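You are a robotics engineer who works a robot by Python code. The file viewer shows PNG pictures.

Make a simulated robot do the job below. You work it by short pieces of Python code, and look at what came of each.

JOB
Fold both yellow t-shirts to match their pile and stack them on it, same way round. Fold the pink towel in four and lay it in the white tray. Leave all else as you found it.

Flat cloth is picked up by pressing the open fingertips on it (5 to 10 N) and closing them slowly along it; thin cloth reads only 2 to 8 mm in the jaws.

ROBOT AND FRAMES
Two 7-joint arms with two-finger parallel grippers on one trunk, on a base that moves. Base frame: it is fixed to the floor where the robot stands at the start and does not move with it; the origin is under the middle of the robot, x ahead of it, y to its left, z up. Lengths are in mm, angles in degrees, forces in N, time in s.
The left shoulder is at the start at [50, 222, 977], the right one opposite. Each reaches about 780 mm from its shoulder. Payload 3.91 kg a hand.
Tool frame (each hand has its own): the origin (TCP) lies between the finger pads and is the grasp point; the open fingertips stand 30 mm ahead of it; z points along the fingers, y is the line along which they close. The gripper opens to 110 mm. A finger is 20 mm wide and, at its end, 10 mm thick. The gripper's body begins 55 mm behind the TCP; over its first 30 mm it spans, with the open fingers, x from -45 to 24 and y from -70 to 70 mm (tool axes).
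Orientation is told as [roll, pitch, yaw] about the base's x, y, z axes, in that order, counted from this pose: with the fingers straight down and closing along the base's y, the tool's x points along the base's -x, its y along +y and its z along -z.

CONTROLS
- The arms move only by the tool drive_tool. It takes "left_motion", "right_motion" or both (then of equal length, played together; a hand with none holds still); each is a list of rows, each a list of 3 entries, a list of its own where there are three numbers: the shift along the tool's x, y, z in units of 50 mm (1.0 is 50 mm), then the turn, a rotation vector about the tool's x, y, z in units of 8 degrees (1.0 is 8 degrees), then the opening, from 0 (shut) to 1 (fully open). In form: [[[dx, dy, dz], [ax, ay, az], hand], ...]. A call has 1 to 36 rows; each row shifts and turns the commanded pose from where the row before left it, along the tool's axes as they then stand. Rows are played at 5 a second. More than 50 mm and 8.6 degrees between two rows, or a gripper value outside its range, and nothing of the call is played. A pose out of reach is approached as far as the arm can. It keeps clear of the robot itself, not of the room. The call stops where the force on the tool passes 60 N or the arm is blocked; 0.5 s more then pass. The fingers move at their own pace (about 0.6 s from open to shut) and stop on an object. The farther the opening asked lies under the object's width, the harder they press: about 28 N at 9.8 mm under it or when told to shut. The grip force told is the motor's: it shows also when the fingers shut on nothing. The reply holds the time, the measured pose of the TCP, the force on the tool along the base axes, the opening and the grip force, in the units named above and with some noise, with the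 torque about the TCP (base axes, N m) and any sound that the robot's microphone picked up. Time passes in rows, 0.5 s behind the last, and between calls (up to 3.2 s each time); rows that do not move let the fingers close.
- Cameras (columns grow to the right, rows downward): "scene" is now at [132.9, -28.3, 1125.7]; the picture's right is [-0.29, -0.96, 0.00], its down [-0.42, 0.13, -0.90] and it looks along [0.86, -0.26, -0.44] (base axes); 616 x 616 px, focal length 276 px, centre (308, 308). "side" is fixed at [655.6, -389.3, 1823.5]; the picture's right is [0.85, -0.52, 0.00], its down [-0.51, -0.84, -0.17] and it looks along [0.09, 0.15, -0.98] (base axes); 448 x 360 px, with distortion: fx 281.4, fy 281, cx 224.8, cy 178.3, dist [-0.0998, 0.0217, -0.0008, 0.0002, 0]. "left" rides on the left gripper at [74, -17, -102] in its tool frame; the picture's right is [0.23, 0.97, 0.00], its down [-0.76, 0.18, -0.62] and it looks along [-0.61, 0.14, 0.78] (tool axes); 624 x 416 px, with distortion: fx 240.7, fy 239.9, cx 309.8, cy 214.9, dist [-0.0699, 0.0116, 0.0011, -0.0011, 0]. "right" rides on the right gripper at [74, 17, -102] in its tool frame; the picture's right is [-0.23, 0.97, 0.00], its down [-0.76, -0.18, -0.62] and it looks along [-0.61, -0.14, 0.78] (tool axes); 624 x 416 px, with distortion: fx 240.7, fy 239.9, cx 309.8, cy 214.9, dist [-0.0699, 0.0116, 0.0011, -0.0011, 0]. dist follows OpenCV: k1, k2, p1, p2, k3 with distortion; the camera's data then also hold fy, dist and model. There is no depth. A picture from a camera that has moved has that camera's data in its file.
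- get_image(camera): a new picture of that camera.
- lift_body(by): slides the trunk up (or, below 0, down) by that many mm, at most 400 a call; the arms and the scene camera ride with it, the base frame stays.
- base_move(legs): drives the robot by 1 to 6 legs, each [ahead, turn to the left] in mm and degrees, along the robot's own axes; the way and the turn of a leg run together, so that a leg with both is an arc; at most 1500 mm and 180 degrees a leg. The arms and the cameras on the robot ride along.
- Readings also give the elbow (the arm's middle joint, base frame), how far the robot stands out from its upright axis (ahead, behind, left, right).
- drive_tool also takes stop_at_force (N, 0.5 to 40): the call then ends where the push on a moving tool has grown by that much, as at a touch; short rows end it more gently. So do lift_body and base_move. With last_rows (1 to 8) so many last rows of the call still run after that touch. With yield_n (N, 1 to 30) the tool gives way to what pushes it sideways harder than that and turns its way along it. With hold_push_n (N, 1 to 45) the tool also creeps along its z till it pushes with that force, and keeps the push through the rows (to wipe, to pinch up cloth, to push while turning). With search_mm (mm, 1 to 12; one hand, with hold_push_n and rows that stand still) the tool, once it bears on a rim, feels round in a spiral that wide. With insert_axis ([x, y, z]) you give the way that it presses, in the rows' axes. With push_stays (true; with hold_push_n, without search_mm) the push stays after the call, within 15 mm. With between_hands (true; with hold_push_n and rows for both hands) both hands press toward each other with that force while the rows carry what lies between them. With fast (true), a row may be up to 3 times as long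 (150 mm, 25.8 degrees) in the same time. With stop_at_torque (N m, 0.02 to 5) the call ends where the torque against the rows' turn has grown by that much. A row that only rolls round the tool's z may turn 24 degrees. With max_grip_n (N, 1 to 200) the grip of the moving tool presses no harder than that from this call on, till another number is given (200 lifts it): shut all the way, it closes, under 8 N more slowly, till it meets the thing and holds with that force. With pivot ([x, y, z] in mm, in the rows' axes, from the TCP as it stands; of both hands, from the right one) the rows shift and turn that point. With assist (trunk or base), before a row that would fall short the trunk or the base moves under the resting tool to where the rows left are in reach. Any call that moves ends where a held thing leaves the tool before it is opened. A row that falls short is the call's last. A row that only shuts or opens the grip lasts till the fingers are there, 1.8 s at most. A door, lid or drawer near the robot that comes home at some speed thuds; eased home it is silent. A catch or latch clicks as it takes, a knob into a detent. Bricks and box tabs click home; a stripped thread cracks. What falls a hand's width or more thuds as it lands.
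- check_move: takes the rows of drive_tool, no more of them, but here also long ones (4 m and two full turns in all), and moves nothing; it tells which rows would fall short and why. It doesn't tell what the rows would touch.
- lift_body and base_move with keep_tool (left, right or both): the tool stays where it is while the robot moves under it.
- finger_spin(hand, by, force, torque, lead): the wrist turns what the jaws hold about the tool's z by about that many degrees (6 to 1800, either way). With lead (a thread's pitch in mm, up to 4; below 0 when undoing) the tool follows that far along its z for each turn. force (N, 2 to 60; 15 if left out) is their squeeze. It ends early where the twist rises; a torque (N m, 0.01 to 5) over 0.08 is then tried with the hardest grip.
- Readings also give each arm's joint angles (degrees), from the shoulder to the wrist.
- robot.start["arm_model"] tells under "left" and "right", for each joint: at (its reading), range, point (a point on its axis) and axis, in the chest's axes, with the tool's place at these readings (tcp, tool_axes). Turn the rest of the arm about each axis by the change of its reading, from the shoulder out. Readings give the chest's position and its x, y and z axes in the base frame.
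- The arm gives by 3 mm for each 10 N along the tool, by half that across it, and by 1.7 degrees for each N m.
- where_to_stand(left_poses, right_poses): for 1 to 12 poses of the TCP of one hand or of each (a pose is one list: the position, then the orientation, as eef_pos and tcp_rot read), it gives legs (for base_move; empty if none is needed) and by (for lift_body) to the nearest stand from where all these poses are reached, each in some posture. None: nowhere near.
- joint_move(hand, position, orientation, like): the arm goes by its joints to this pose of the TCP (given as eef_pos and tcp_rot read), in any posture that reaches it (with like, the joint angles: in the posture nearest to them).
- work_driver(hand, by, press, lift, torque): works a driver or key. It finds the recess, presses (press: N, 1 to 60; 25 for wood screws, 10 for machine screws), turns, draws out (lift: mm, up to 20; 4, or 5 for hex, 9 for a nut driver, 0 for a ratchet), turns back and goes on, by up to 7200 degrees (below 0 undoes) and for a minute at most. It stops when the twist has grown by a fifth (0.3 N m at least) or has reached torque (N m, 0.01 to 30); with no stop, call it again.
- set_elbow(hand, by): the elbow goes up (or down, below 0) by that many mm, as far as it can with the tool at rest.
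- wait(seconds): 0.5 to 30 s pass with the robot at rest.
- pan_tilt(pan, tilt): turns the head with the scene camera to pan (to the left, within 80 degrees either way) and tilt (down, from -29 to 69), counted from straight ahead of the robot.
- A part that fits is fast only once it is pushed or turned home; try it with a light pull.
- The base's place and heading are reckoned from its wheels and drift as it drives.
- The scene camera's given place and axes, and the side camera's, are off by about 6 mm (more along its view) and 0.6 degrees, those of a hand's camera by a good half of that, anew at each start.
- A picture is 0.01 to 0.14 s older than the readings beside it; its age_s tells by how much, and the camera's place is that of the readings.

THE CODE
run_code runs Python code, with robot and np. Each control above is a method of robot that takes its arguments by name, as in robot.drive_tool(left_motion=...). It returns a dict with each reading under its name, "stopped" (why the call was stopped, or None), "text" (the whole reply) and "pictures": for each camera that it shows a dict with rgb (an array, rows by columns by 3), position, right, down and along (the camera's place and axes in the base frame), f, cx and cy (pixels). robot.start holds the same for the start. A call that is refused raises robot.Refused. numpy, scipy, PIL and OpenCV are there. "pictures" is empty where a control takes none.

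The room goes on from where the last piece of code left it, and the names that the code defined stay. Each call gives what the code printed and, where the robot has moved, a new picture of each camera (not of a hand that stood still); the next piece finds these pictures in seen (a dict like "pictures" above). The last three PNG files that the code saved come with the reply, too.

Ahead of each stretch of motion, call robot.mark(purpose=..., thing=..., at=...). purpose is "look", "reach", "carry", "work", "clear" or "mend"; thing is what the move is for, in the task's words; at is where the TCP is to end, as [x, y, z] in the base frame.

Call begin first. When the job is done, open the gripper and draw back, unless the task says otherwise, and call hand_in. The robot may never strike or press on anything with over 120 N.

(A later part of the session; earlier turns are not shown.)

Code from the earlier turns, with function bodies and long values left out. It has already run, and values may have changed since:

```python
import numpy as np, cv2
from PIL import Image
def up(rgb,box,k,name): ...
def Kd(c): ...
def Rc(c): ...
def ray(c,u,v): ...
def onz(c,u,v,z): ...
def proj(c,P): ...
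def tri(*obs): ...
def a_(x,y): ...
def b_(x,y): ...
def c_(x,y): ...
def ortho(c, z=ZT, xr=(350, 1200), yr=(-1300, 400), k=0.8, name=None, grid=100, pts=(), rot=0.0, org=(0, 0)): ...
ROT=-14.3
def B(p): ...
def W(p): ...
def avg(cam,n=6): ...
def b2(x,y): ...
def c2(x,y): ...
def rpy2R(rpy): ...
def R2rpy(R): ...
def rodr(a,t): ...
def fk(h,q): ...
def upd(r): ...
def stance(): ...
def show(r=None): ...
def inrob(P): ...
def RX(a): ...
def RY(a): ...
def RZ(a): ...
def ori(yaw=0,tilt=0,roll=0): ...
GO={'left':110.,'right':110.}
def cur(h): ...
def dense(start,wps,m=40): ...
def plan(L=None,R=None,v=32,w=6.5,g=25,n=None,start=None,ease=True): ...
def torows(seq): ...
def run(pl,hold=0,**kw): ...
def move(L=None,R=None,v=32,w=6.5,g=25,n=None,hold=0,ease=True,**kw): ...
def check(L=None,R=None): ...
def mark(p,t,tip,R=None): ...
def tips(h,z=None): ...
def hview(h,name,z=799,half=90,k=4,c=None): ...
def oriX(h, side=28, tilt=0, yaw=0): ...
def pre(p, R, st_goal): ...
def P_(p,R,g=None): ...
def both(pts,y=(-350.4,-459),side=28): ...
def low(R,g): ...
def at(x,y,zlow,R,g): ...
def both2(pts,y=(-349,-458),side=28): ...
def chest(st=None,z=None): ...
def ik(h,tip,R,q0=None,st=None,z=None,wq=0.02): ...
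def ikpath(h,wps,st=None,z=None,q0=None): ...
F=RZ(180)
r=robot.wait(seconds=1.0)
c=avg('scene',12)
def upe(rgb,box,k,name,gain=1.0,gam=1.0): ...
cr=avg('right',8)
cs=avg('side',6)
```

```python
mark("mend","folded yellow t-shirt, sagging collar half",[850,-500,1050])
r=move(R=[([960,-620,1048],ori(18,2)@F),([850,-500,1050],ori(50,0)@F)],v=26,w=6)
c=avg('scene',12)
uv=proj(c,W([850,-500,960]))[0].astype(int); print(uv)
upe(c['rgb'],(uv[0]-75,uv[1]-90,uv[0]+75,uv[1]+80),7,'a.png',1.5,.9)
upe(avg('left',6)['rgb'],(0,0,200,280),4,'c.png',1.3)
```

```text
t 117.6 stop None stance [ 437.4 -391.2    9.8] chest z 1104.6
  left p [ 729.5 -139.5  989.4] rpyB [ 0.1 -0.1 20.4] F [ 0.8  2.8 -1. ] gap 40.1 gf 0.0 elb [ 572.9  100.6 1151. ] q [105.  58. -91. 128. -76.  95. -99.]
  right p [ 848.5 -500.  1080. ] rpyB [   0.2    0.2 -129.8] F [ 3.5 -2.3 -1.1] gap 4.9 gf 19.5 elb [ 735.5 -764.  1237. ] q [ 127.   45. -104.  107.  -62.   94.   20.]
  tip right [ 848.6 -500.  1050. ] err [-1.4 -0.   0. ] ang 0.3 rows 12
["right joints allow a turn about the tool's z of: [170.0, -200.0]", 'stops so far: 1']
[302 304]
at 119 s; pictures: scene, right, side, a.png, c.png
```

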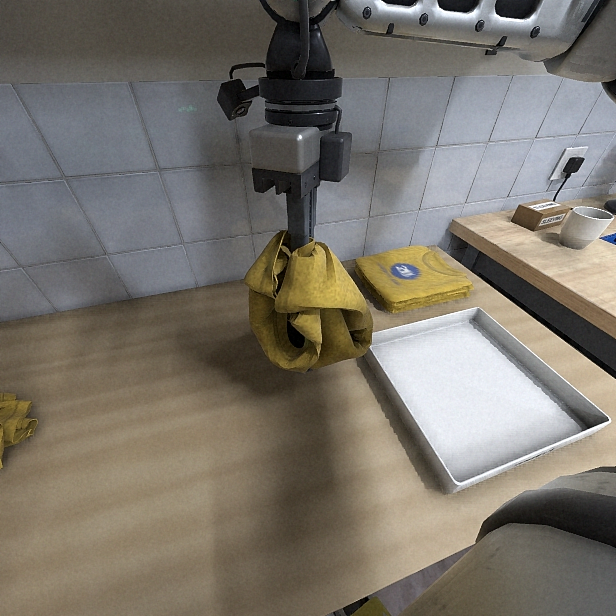

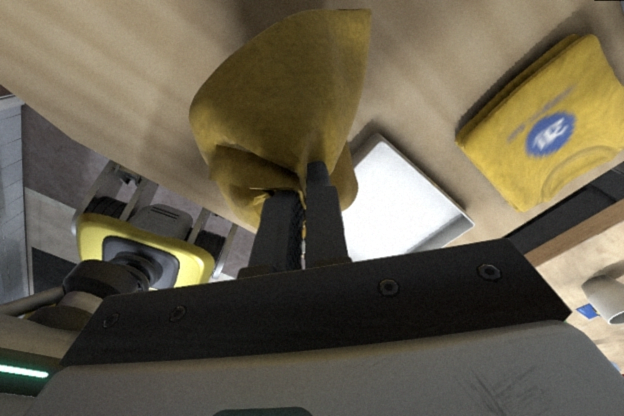

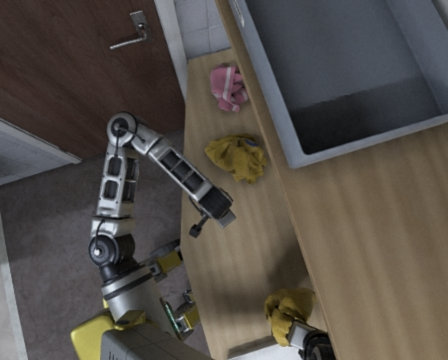

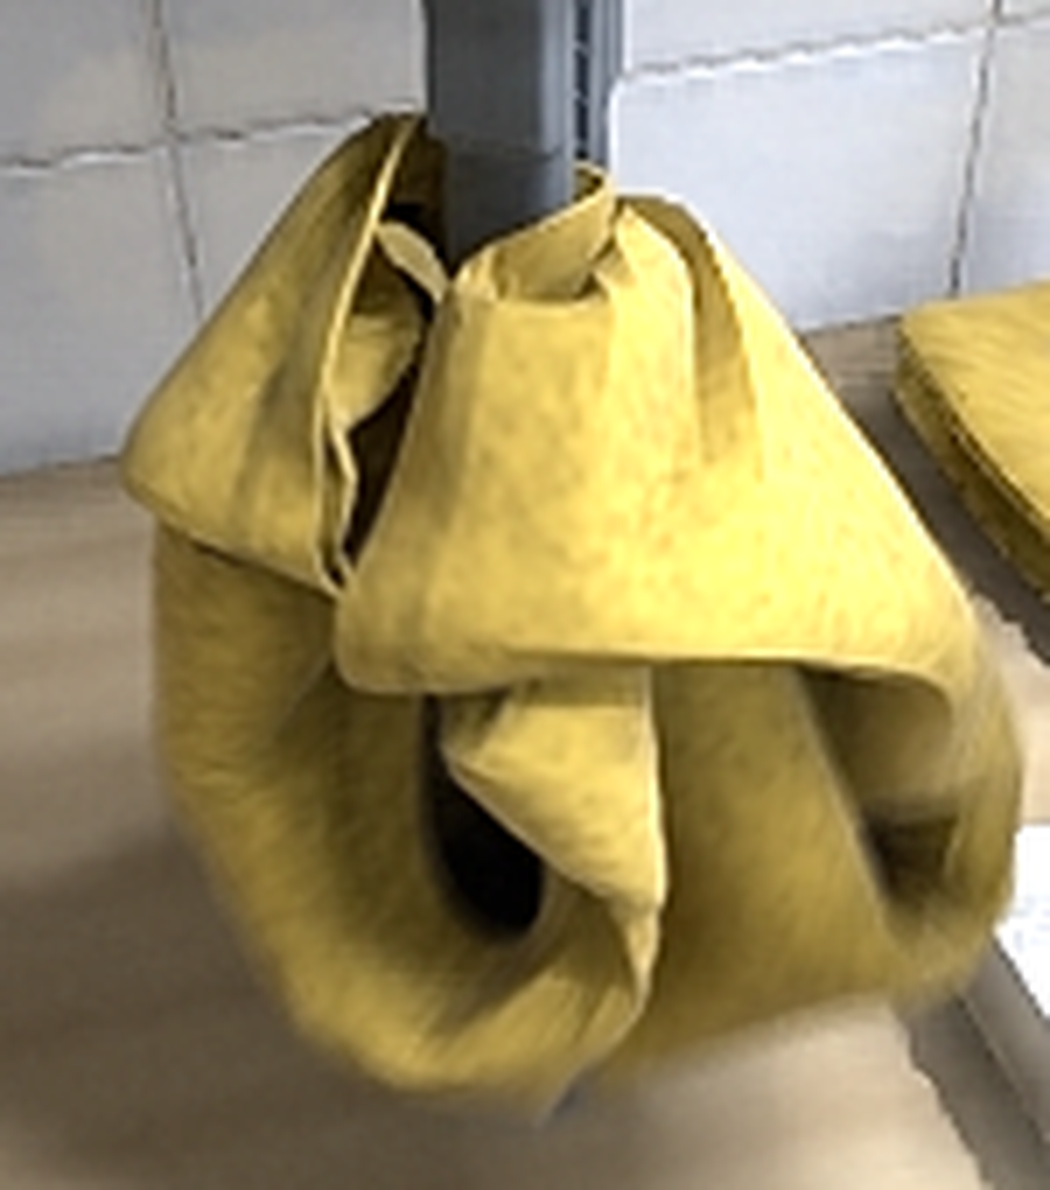

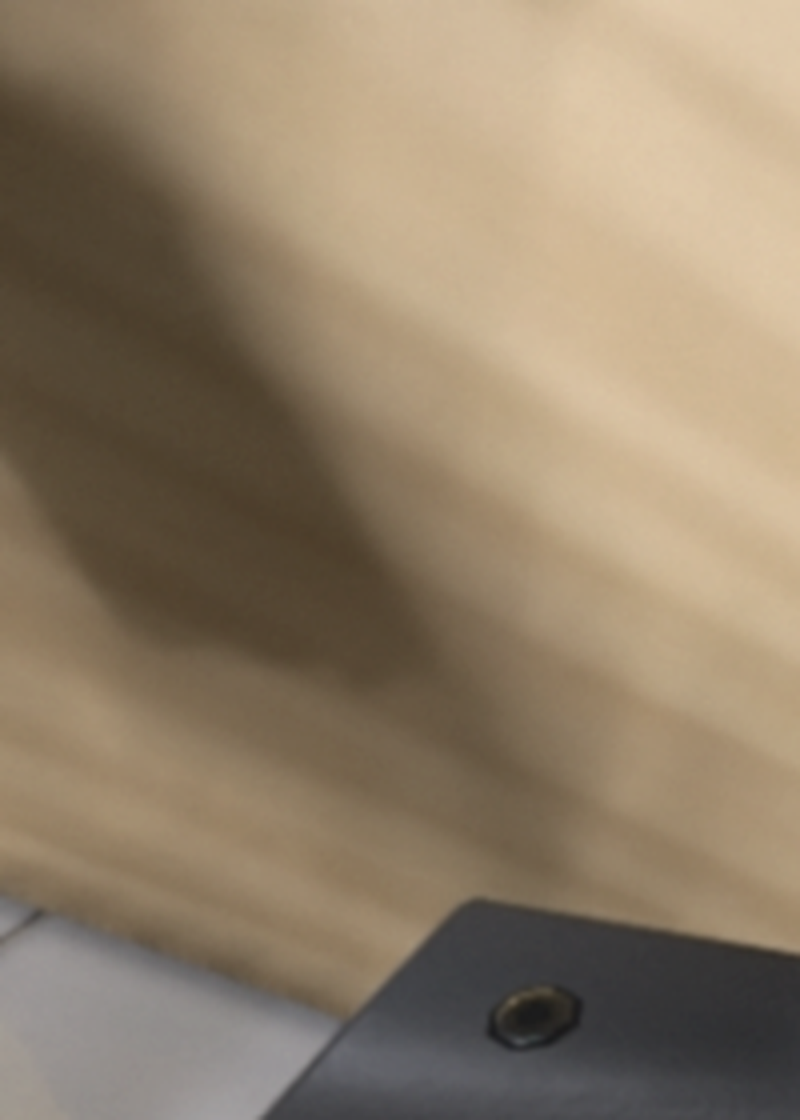

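```python
mark("mend","folded yellow t-shirt, lay back at bench edge",[665,-405,1020])
r=robot.base_move(legs=[[-285,-10]]); show(r)
r=robot.pan_tilt(pan=0,tilt=42); upd(r)
Rl=ori(90,0)@F
check(R=[([665,-405,1020],RY(-8)@Rl),([665,-405,960],RY(-8)@Rl),([580,-405,825],RY(-10)@Rl)])
```

```text
t 121.6 stop None stance [ 154.2 -414.2   -0.3] chest z 1104.6
  left p [ 491.3 -218.   989.5] rpyB [ 0.1 -0.1 10.2] F [1.4 1.2 0.2] gap 40.1 gf 0.0 elb [ 379.4   46.1 1151. ] q [105.  57. -91. 128. -76.  95. -99.]
  right p [ 545.4 -593.8 1080.1] rpyB [   0.1    0.2 -139.9] F [ 2.2 -2.1 -1.8] gap 4.9 gf 19.1 elb [ 386.8 -833.3 1237. ] q [ 127.   45. -104.  107.  -62.   94.   20.]
every row is in reach
at 123 s; pictures: scene, right, left, side
```

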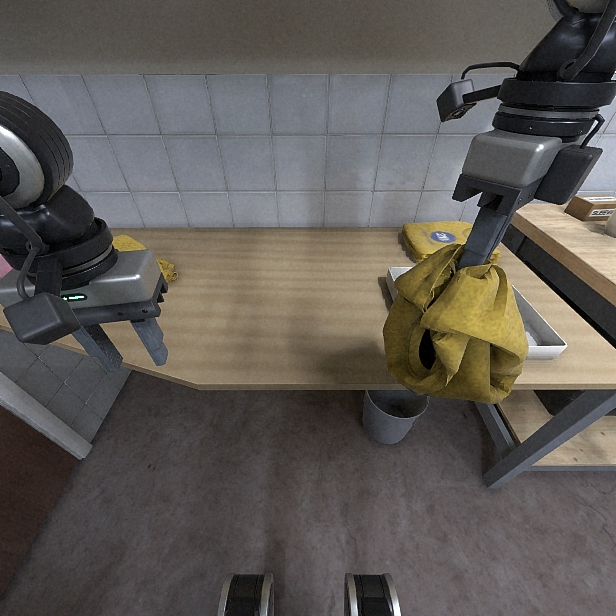

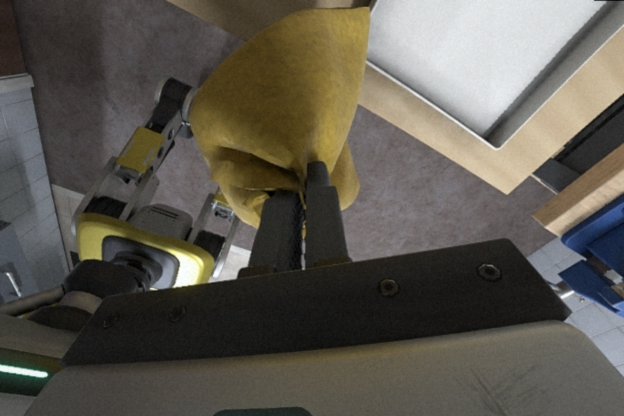

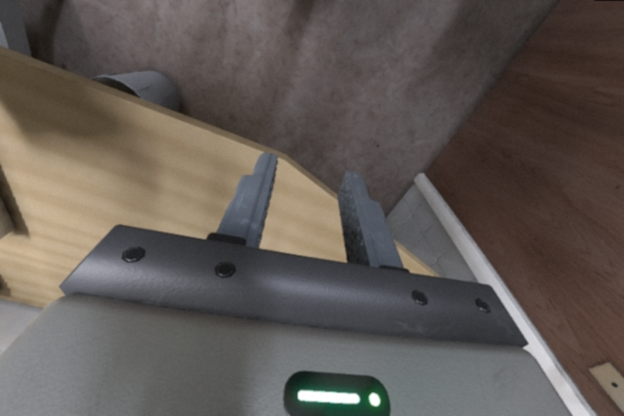

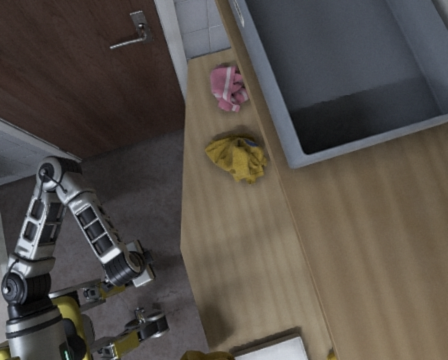

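```python
r=move(R=[([620,-520,1045],RY(-4)@ori(65,0)@F),([680,-420,1020],RY(-8)@Rl),([682,-415,985],RY(-8)@Rl)],v=24,w=6)
c=avg('scene',10)
def zoom(c,P,hw,k,name,gain=1.4,gam=.9,hh=None):
    uv=proj(c,W(P))[0].astype(int); hh=hh or hw; H,Wd=c['rgb'].shape[:2]
    box=(max(0,uv[0]-hw),max(0,uv[1]-hh),min(Wd,uv[0]+hw),min(H,uv[1]+hh)); upe(c['rgb'],box,k,name,gain,gam); print(name,'box',box,'k',k)
zoom(c,[680,-415,890],70,8,'a.png')
zoom(avg('side',6),[680,-415,860],50,8,'b.png')
```

```text
t 127.6 stop None stance [ 153.7 -414.2   -0.4] chest z 1104.2
  left p [ 490.9 -217.9  989.4] rpyB [ 0.1 -0.1 10.2] F [1.7 1.1 0.1] gap 40.1 gf 0.1 elb [ 379.4   46.1 1151. ] q [105.  57. -91. 128. -76.  95. -99.]
  right p [ 678.8 -414.8 1015.7] rpyB [  7.9  -0.2 -90. ] F [ 1.3 -0.3 -0.3] gap 4.9 gf 18.5 elb [ 486.6 -649.9 1201. ] q [ 110.    6. -102.   67.  -75.   85.  -31.]
  tip right [ 682.9 -414.9  986. ] err [0.9 0.1 1. ] ang 0.2 rows 13
["right joints allow a turn about the tool's z of: [210.0, -140.0]", 'stops so far: 1']
a.png box (np.int64(236), np.int64(230), np.int64(376), np.int64(370)) k 8
b.png box (np.int64(177), np.int64(240), np.int64(277), np.int64(340)) k 8
at 129 s; pictures: scene, right, side, a.png, b.png
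```

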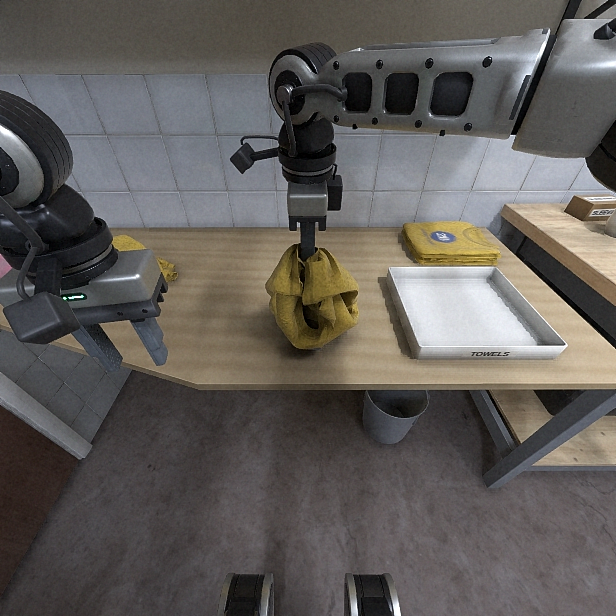

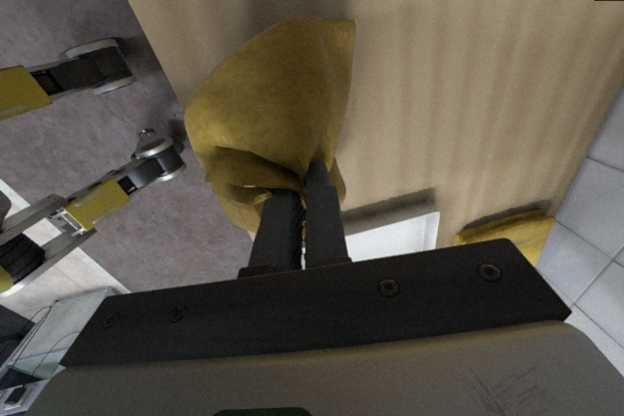

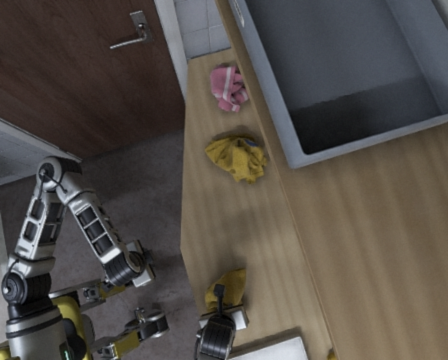

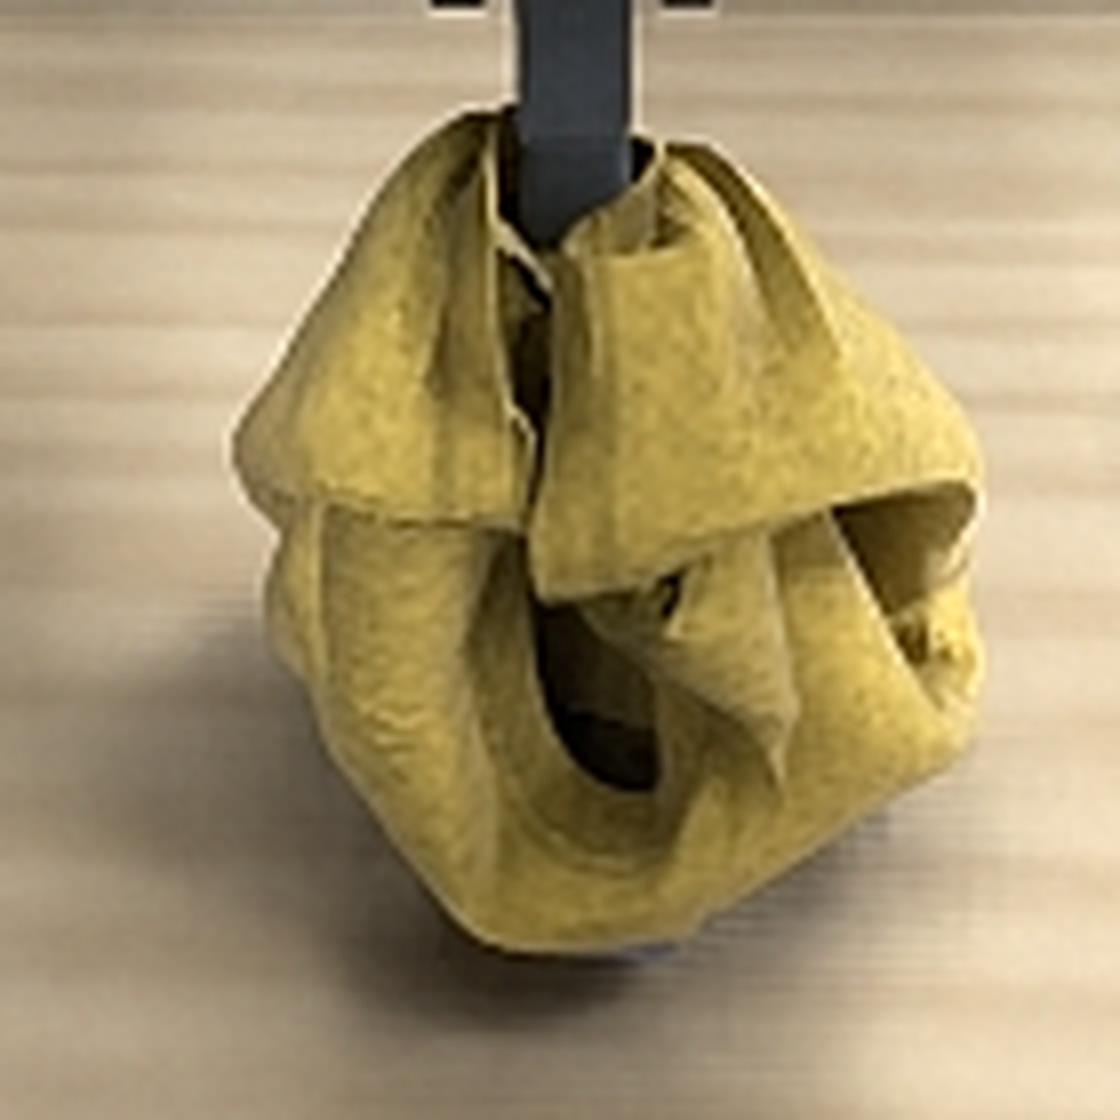

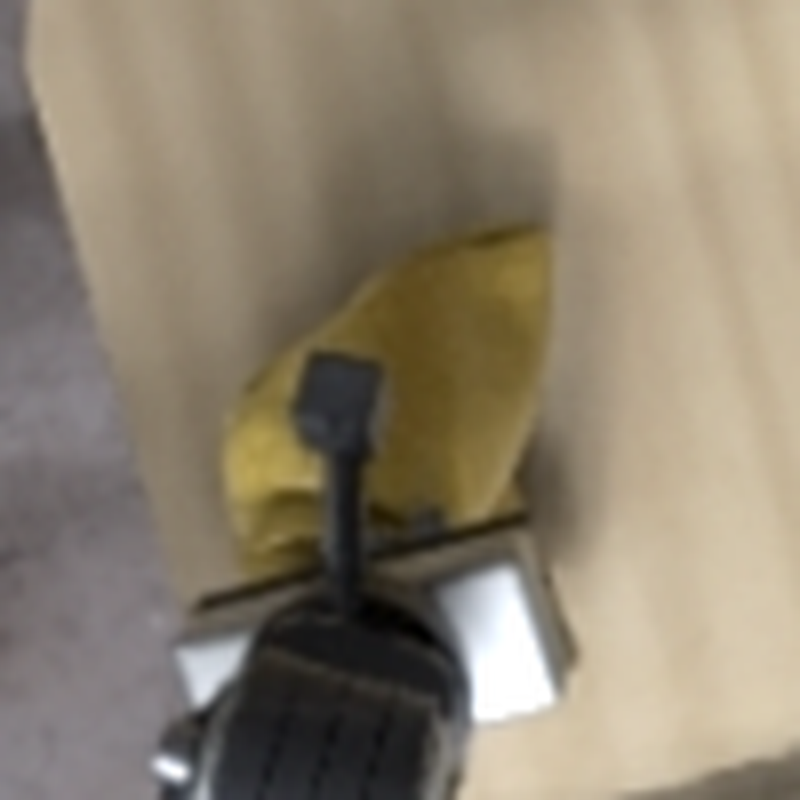

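```python
r=move(R=[([678,-415,955],RY(-6)@Rl),([655,-415,920],RY(-3)@Rl),([628,-415,890],Rl)],v=16,w=6)
c=avg('scene',10)
zoom(c,[660,-415,850],70,8,'a.png')
zoom(avg('side',6),[660,-415,840],50,8,'b.png')
```

```text
t 130.8 stop None stance [ 153.7 -414.2   -0.3] chest z 1104.2
  left p [ 490.9 -218.   989.4] rpyB [ 0.1 -0.1 10.2] F [1.8 0.8 0.1] gap 40.1 gf 0.1 elb [ 379.4   46.1 1151. ] q [105.  57. -91. 128. -76.  95. -99.]
  right p [ 628.1 -414.4  919.6] rpyB [  0.2   0.2 -90.1] F [ 2.2 -1.4  2.1] gap 4.9 gf 19.0 elb [ 497.4 -667.8 1158. ] q [ 101.    9. -105.   79.  -76.   79.  -23.]
  tip right [ 628.2 -414.3  889.6] err [ 0.2  0.7 -0.4] ang 0.3 rows 9
["right joints allow a turn about the tool's z of: [210.0, -150.0]", 'stops so far: 1']
a.png box (np.int64(236), np.int64(252), np.int64(376), np.int64(392)) k 8
b.png box (np.int64(171), np.int64(240), np.int64(271), np.int64(340)) k 8
at 131 s; pictures: scene, right, side, a.png, b.png
```

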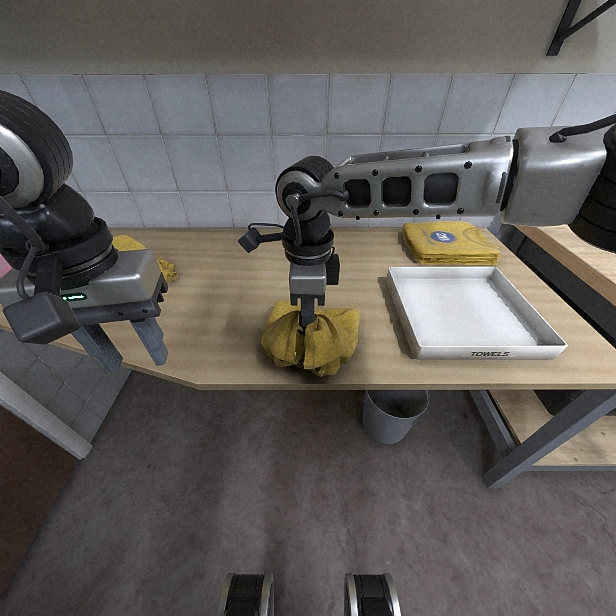

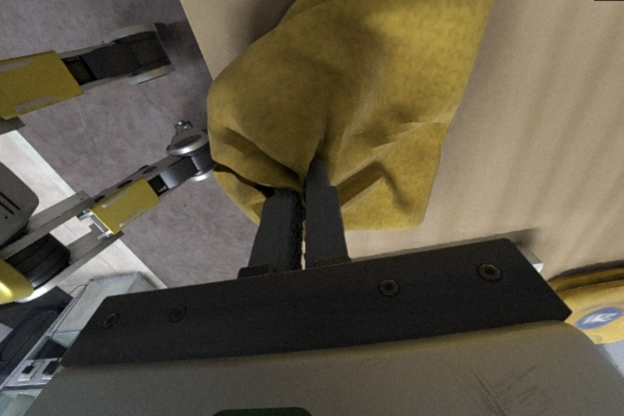

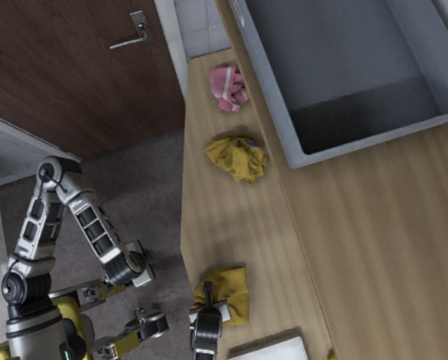

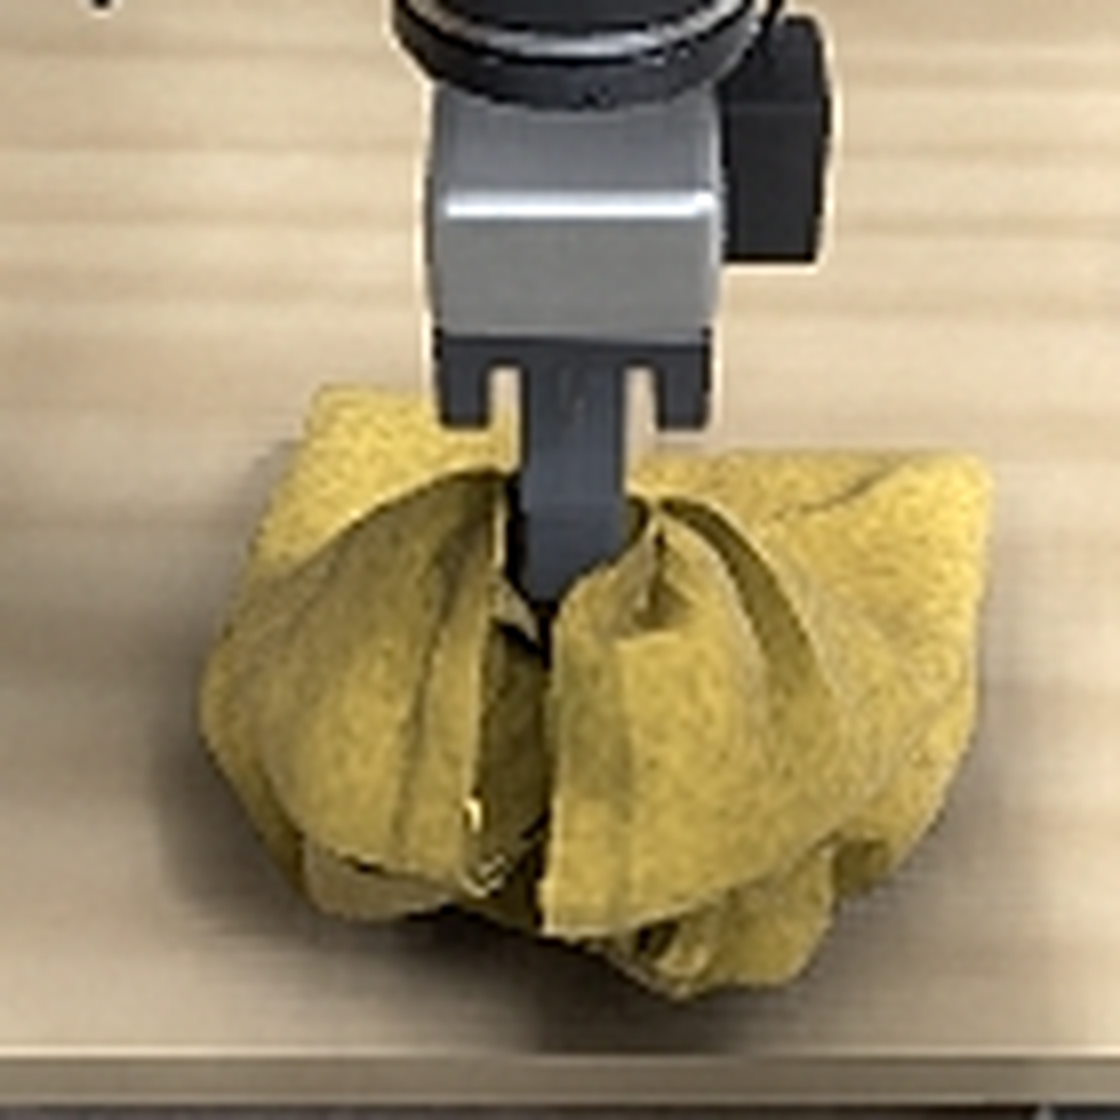

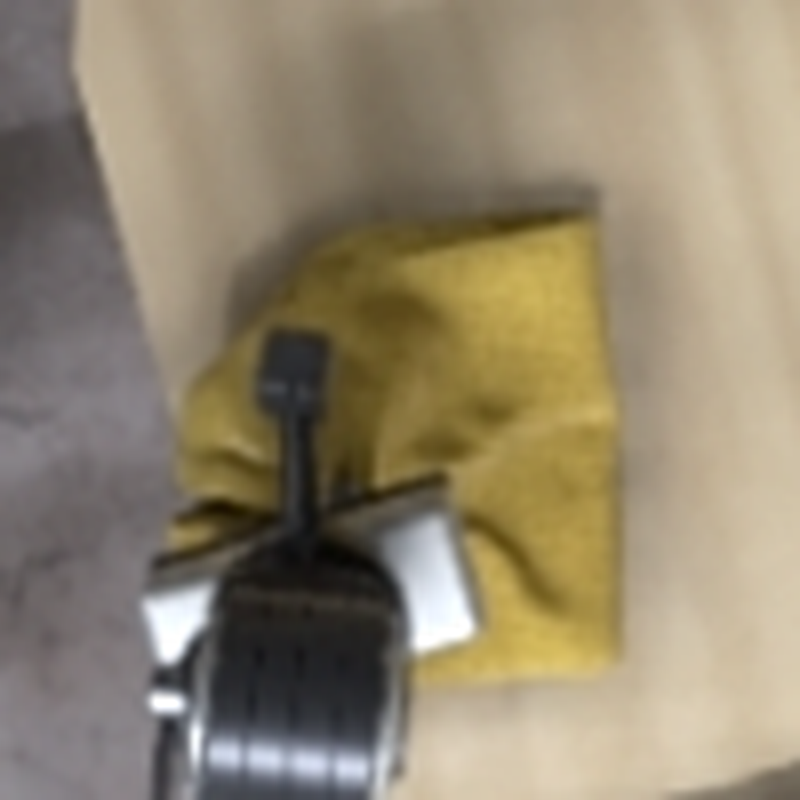

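```python
mark("mend","folded yellow t-shirt, open end",[470,-345,825])
Ls=oriX('left',22,68)
ikpath('left',[([470,-345,825],Ls),([548,-355,806],Ls)])
check(L=[([480,-280,900],oriX('left',10,30,-45)),([470,-345,825],Ls),([548,-355,806],Ls)])
r=move(L=[([480,-275,905],oriX('left',10,30,-45),50),([470,-345,825],Ls,60)],w=7.5)
upe(avg('left',6)['rgb'],(0,0,624,300),2,'a.png',1.3)
```

```text
[ 470 -345  825] q [ -49.   -6.  -17.  142. -163.   31. -117.] err 0.0 0.0 elb [  -5. -226.  895.] wr [ 281. -263.  901.]
[ 548 -355  806] q [ -31.  -12.  -13.  130. -163.   38. -117.] err 0.0 0.0 elb [  73. -256.  844.] wr [ 359. -273.  882.]
left hand would fall short: row 2, 3 (row 2: joint 4 at its end (1 is at the shoulder); short by 113.0 mm and 51.0 degrees; another posture of the arm reaches the last pose; with assist the robot looks for a place from which the rows are in reach)
t 133.1 stop None stance [ 153.7 -414.2   -0.3] chest z 1104.2
  left p [ 473.3 -262.1  928.6] rpyB [-31.6   7.8  40.6] F [1.1 0.2 0.6] gap 51.1 gf 0.2 elb [ 303.5   88.7 1101. ] q [ 89.  75. -93. 144. -98.  56. -67.]
  right p [ 628.3 -414.3  919.7] rpyB [  0.2   0.2 -90.1] F [ 2.2 -1.4  2.1] gap 4.9 gf 19.0 elb [ 497.4 -667.8 1158. ] q [ 101.    9. -105.   79.  -76.   79.  -23.]
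  tip left [ 480.9 -276.3  903.3] err [10.9 68.7 78.3] ang 50.4 rows 14
['left hand out of reach, approached as far as the arm can: row 7 (row 7: joint 4 at its end (1 is at the shoulder); short by 5.0 mm and 2.0 degrees)', "left joints allow a turn about the tool's z of: [100.0, -240.0]", 'stops so far: 1']
at 133 s; pictures: scene, left, side, a.png
```

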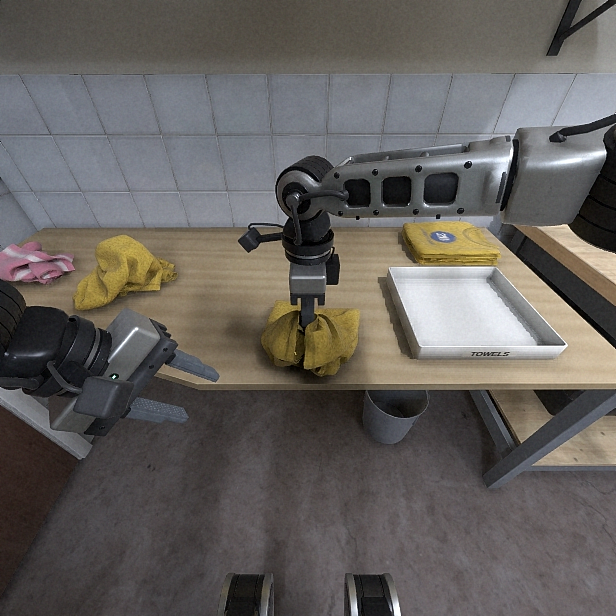

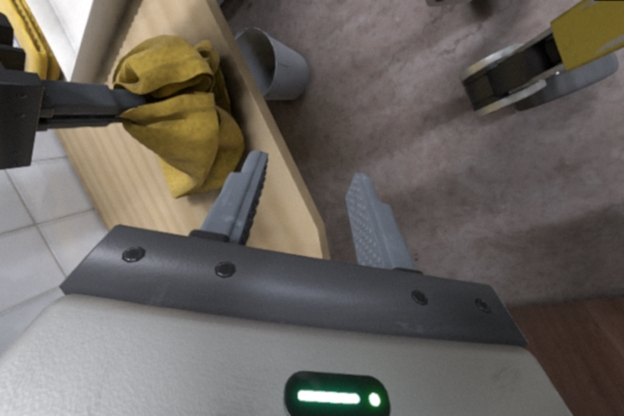

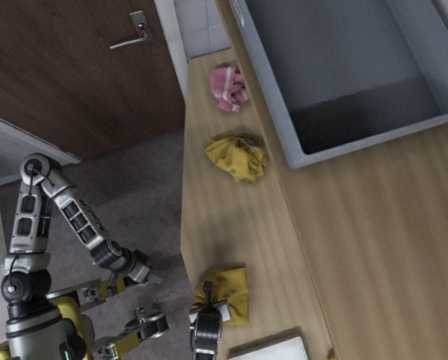

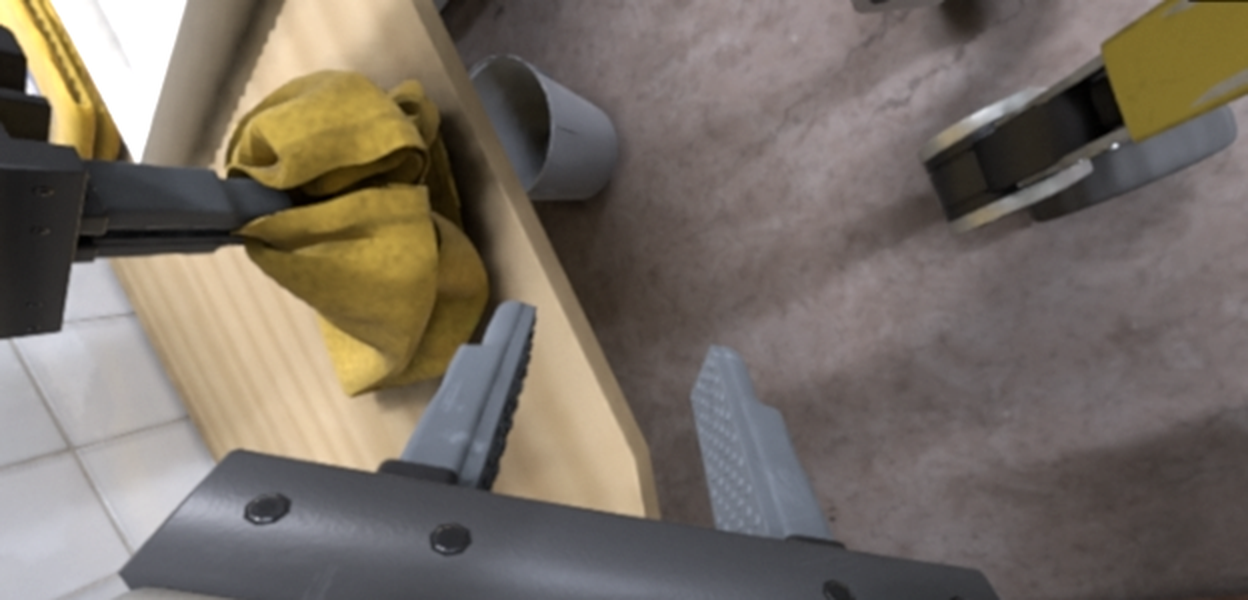

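```python
GO['left']=51
mark("mend","folded yellow t-shirt, lay back at bench edge",[560,-420,835])
r=move(R=[([595,-417,868],Rl),([560,-421,838],RY(-6)@Rl)],v=16,w=6)
c=avg('scene',10)
zoom(c,[620,-415,830],70,8,'a.png')
upe(avg('left',6)['rgb'],(60,0,340,230),4,'b.png',1.3)
```

```text
t 135.1 stop None stance [ 153.7 -414.2   -0.4] chest z 1104.7
  left p [ 473.4 -262.1  928.5] rpyB [-31.5   7.8  40.6] F [1.1 0.2 0.7] gap 51.1 gf 0.0 elb [ 303.5   88.7 1101. ] q [ 89.  75. -93. 144. -98.  56. -67.]
  right p [ 556.5 -421.6  868. ] rpyB [  5.9   0.1 -89.9] F [ 3.5 -1.6  1.3] gap 4.9 gf 18.6 elb [ 493.6 -689.4 1156. ] q [ 102.   13. -112.  102.  -89.   69.   -3.]
  tip right [ 559.6 -421.6  838.2] err [-0.4 -0.6  0.2] ang 0.2 rows 7
["right joints allow a turn about the tool's z of: [190.0, -170.0]", 'stops so far: 1']
a.png box (np.int64(236), np.int64(275), np.int64(376), np.int64(415)) k 8
at 137 s; pictures: scene, right, side, a.png, b.png
```

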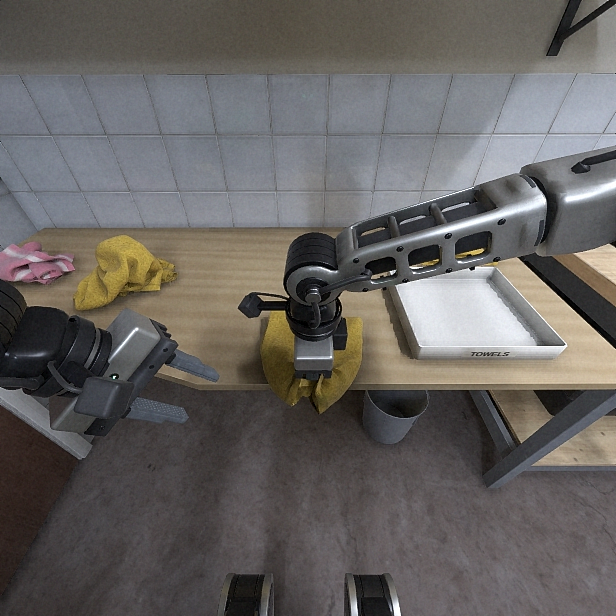

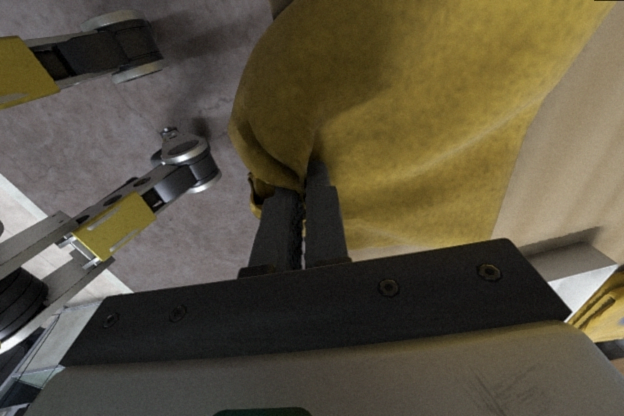

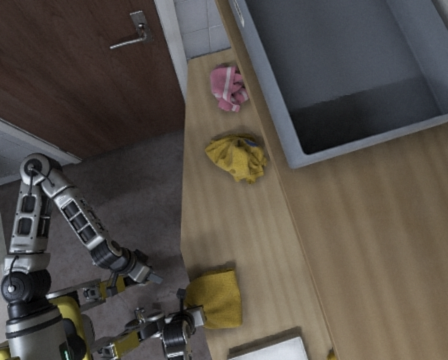

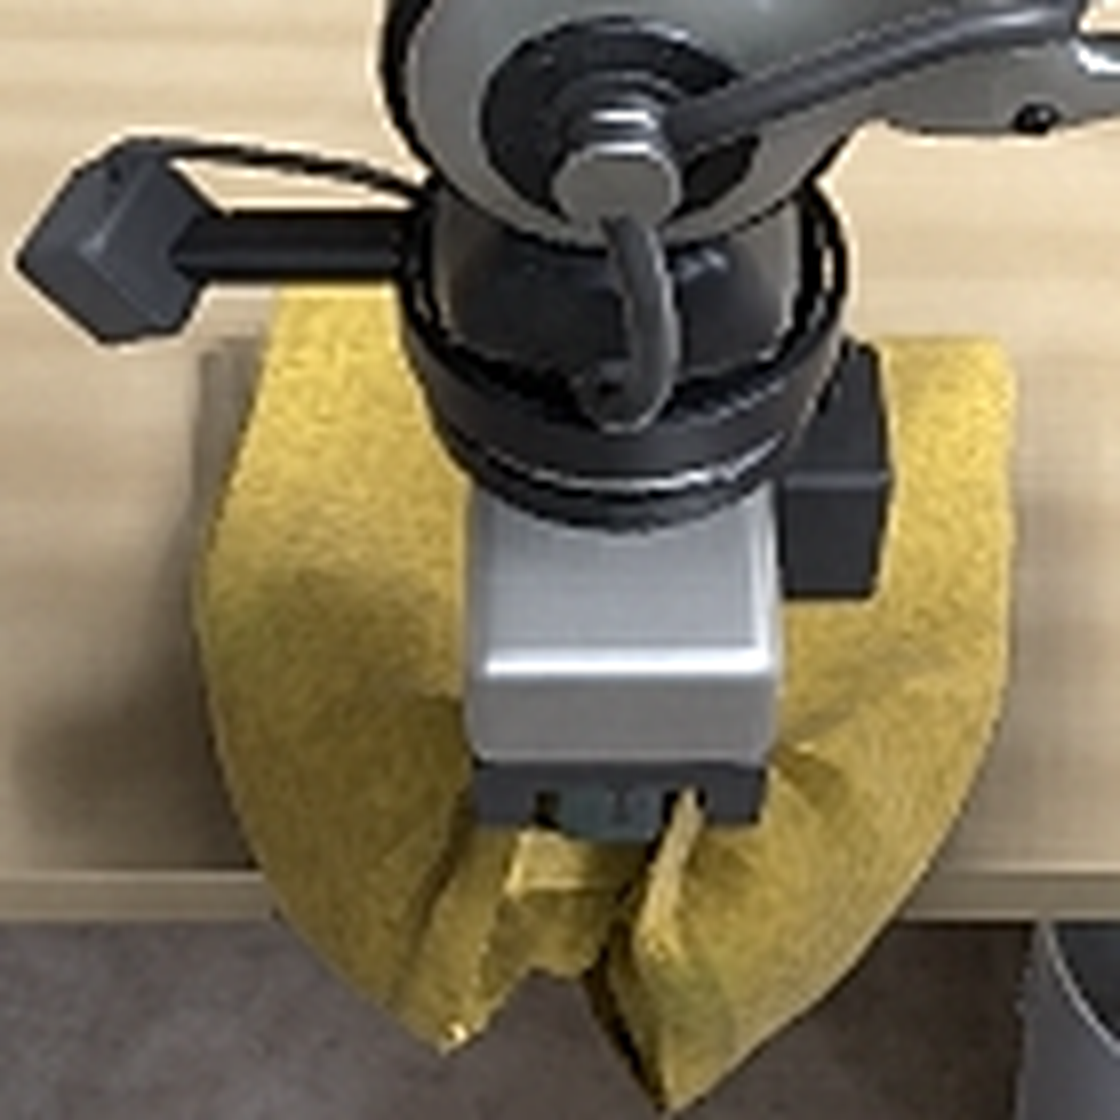

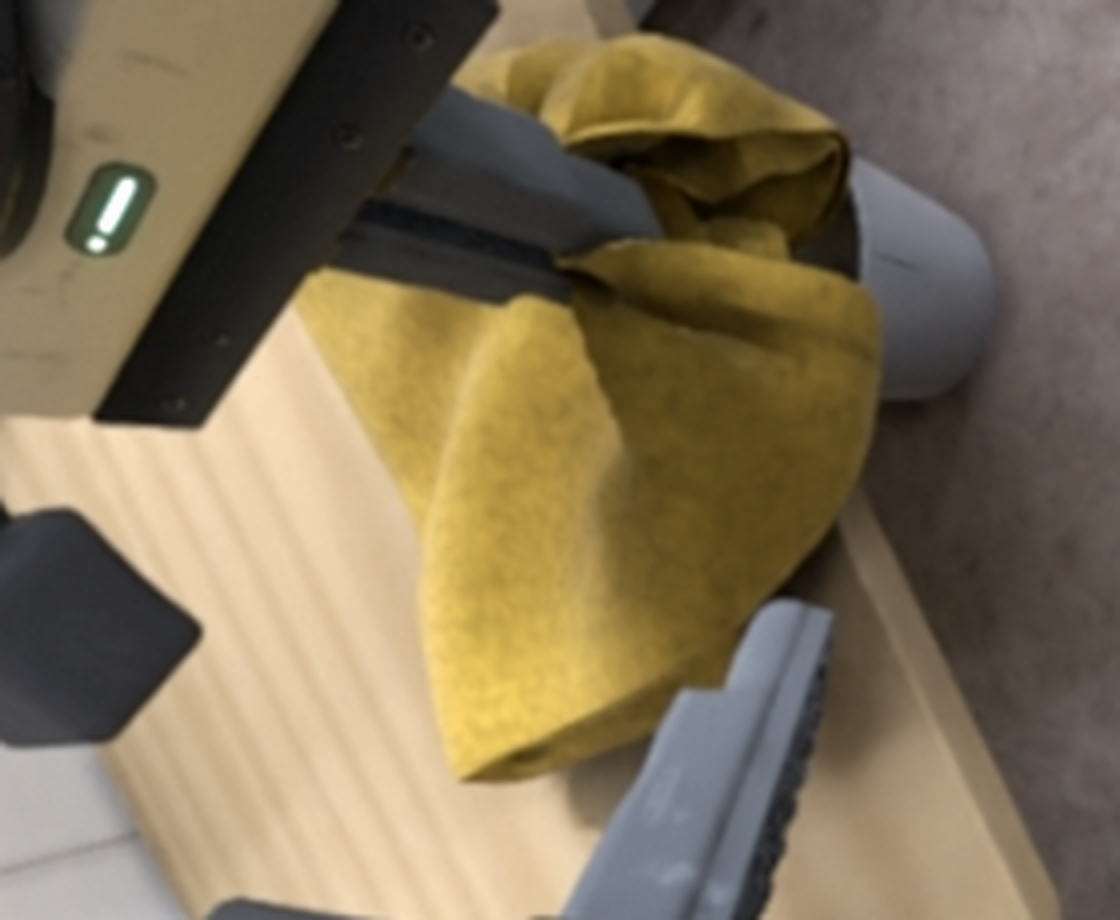

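```python
mark("clear","folded yellow t-shirt",[560,-520,930])
r=move(R=[([548,-421,834],RY(-6)@Rl,28),([533,-421,832],RY(-6)@Rl,58),([535,-430,875],RY(-6)@Rl,58),([560,-530,935],oriX('right',15,6),58)],v=20,g=12)
c=avg('scene',10)
zoom(c,[620,-415,820],70,8,'a.png')
upe(avg('left',6)['rgb'],(60,0,340,230),4,'b.png',1.3)
upe(avg('right',6)['rgb'],(100,0,500,230),3,'c.png',1.3)
```

```text
t 140.3 stop None stance [ 153.7 -414.2   -0.3] chest z 1104.9
  left p [ 473.5 -262.   928.6] rpyB [-31.5   7.8  40.6] F [ 0.5 -0.2  0. ] gap 51.1 gf 0.0 elb [ 303.5   88.7 1102. ] q [ 89.  75. -93. 144. -98.  56. -67.]
  right p [ 557.  -538.   964.3] rpyB [  6.4  15.1 -88.3] F [-0.1 -0.3 -0.3] gap 58.0 gf 0.1 elb [ 408.4 -845.3 1170. ] q [ 109.   48. -104.  117.  -78.   68.  -24.]
  tip right [ 560.2 -530.1  935.5] err [ 0.2 -0.1  0.5] ang 0.3 rows 15
["right joints allow a turn about the tool's z of: [210.0, -150.0]", 'stops so far: 1']
a.png box (np.int64(236), np.int64(279), np.int64(376), np.int64(419)) k 8
at 140 s; pictures: scene, right, side, a.png, b.png, c.png
```

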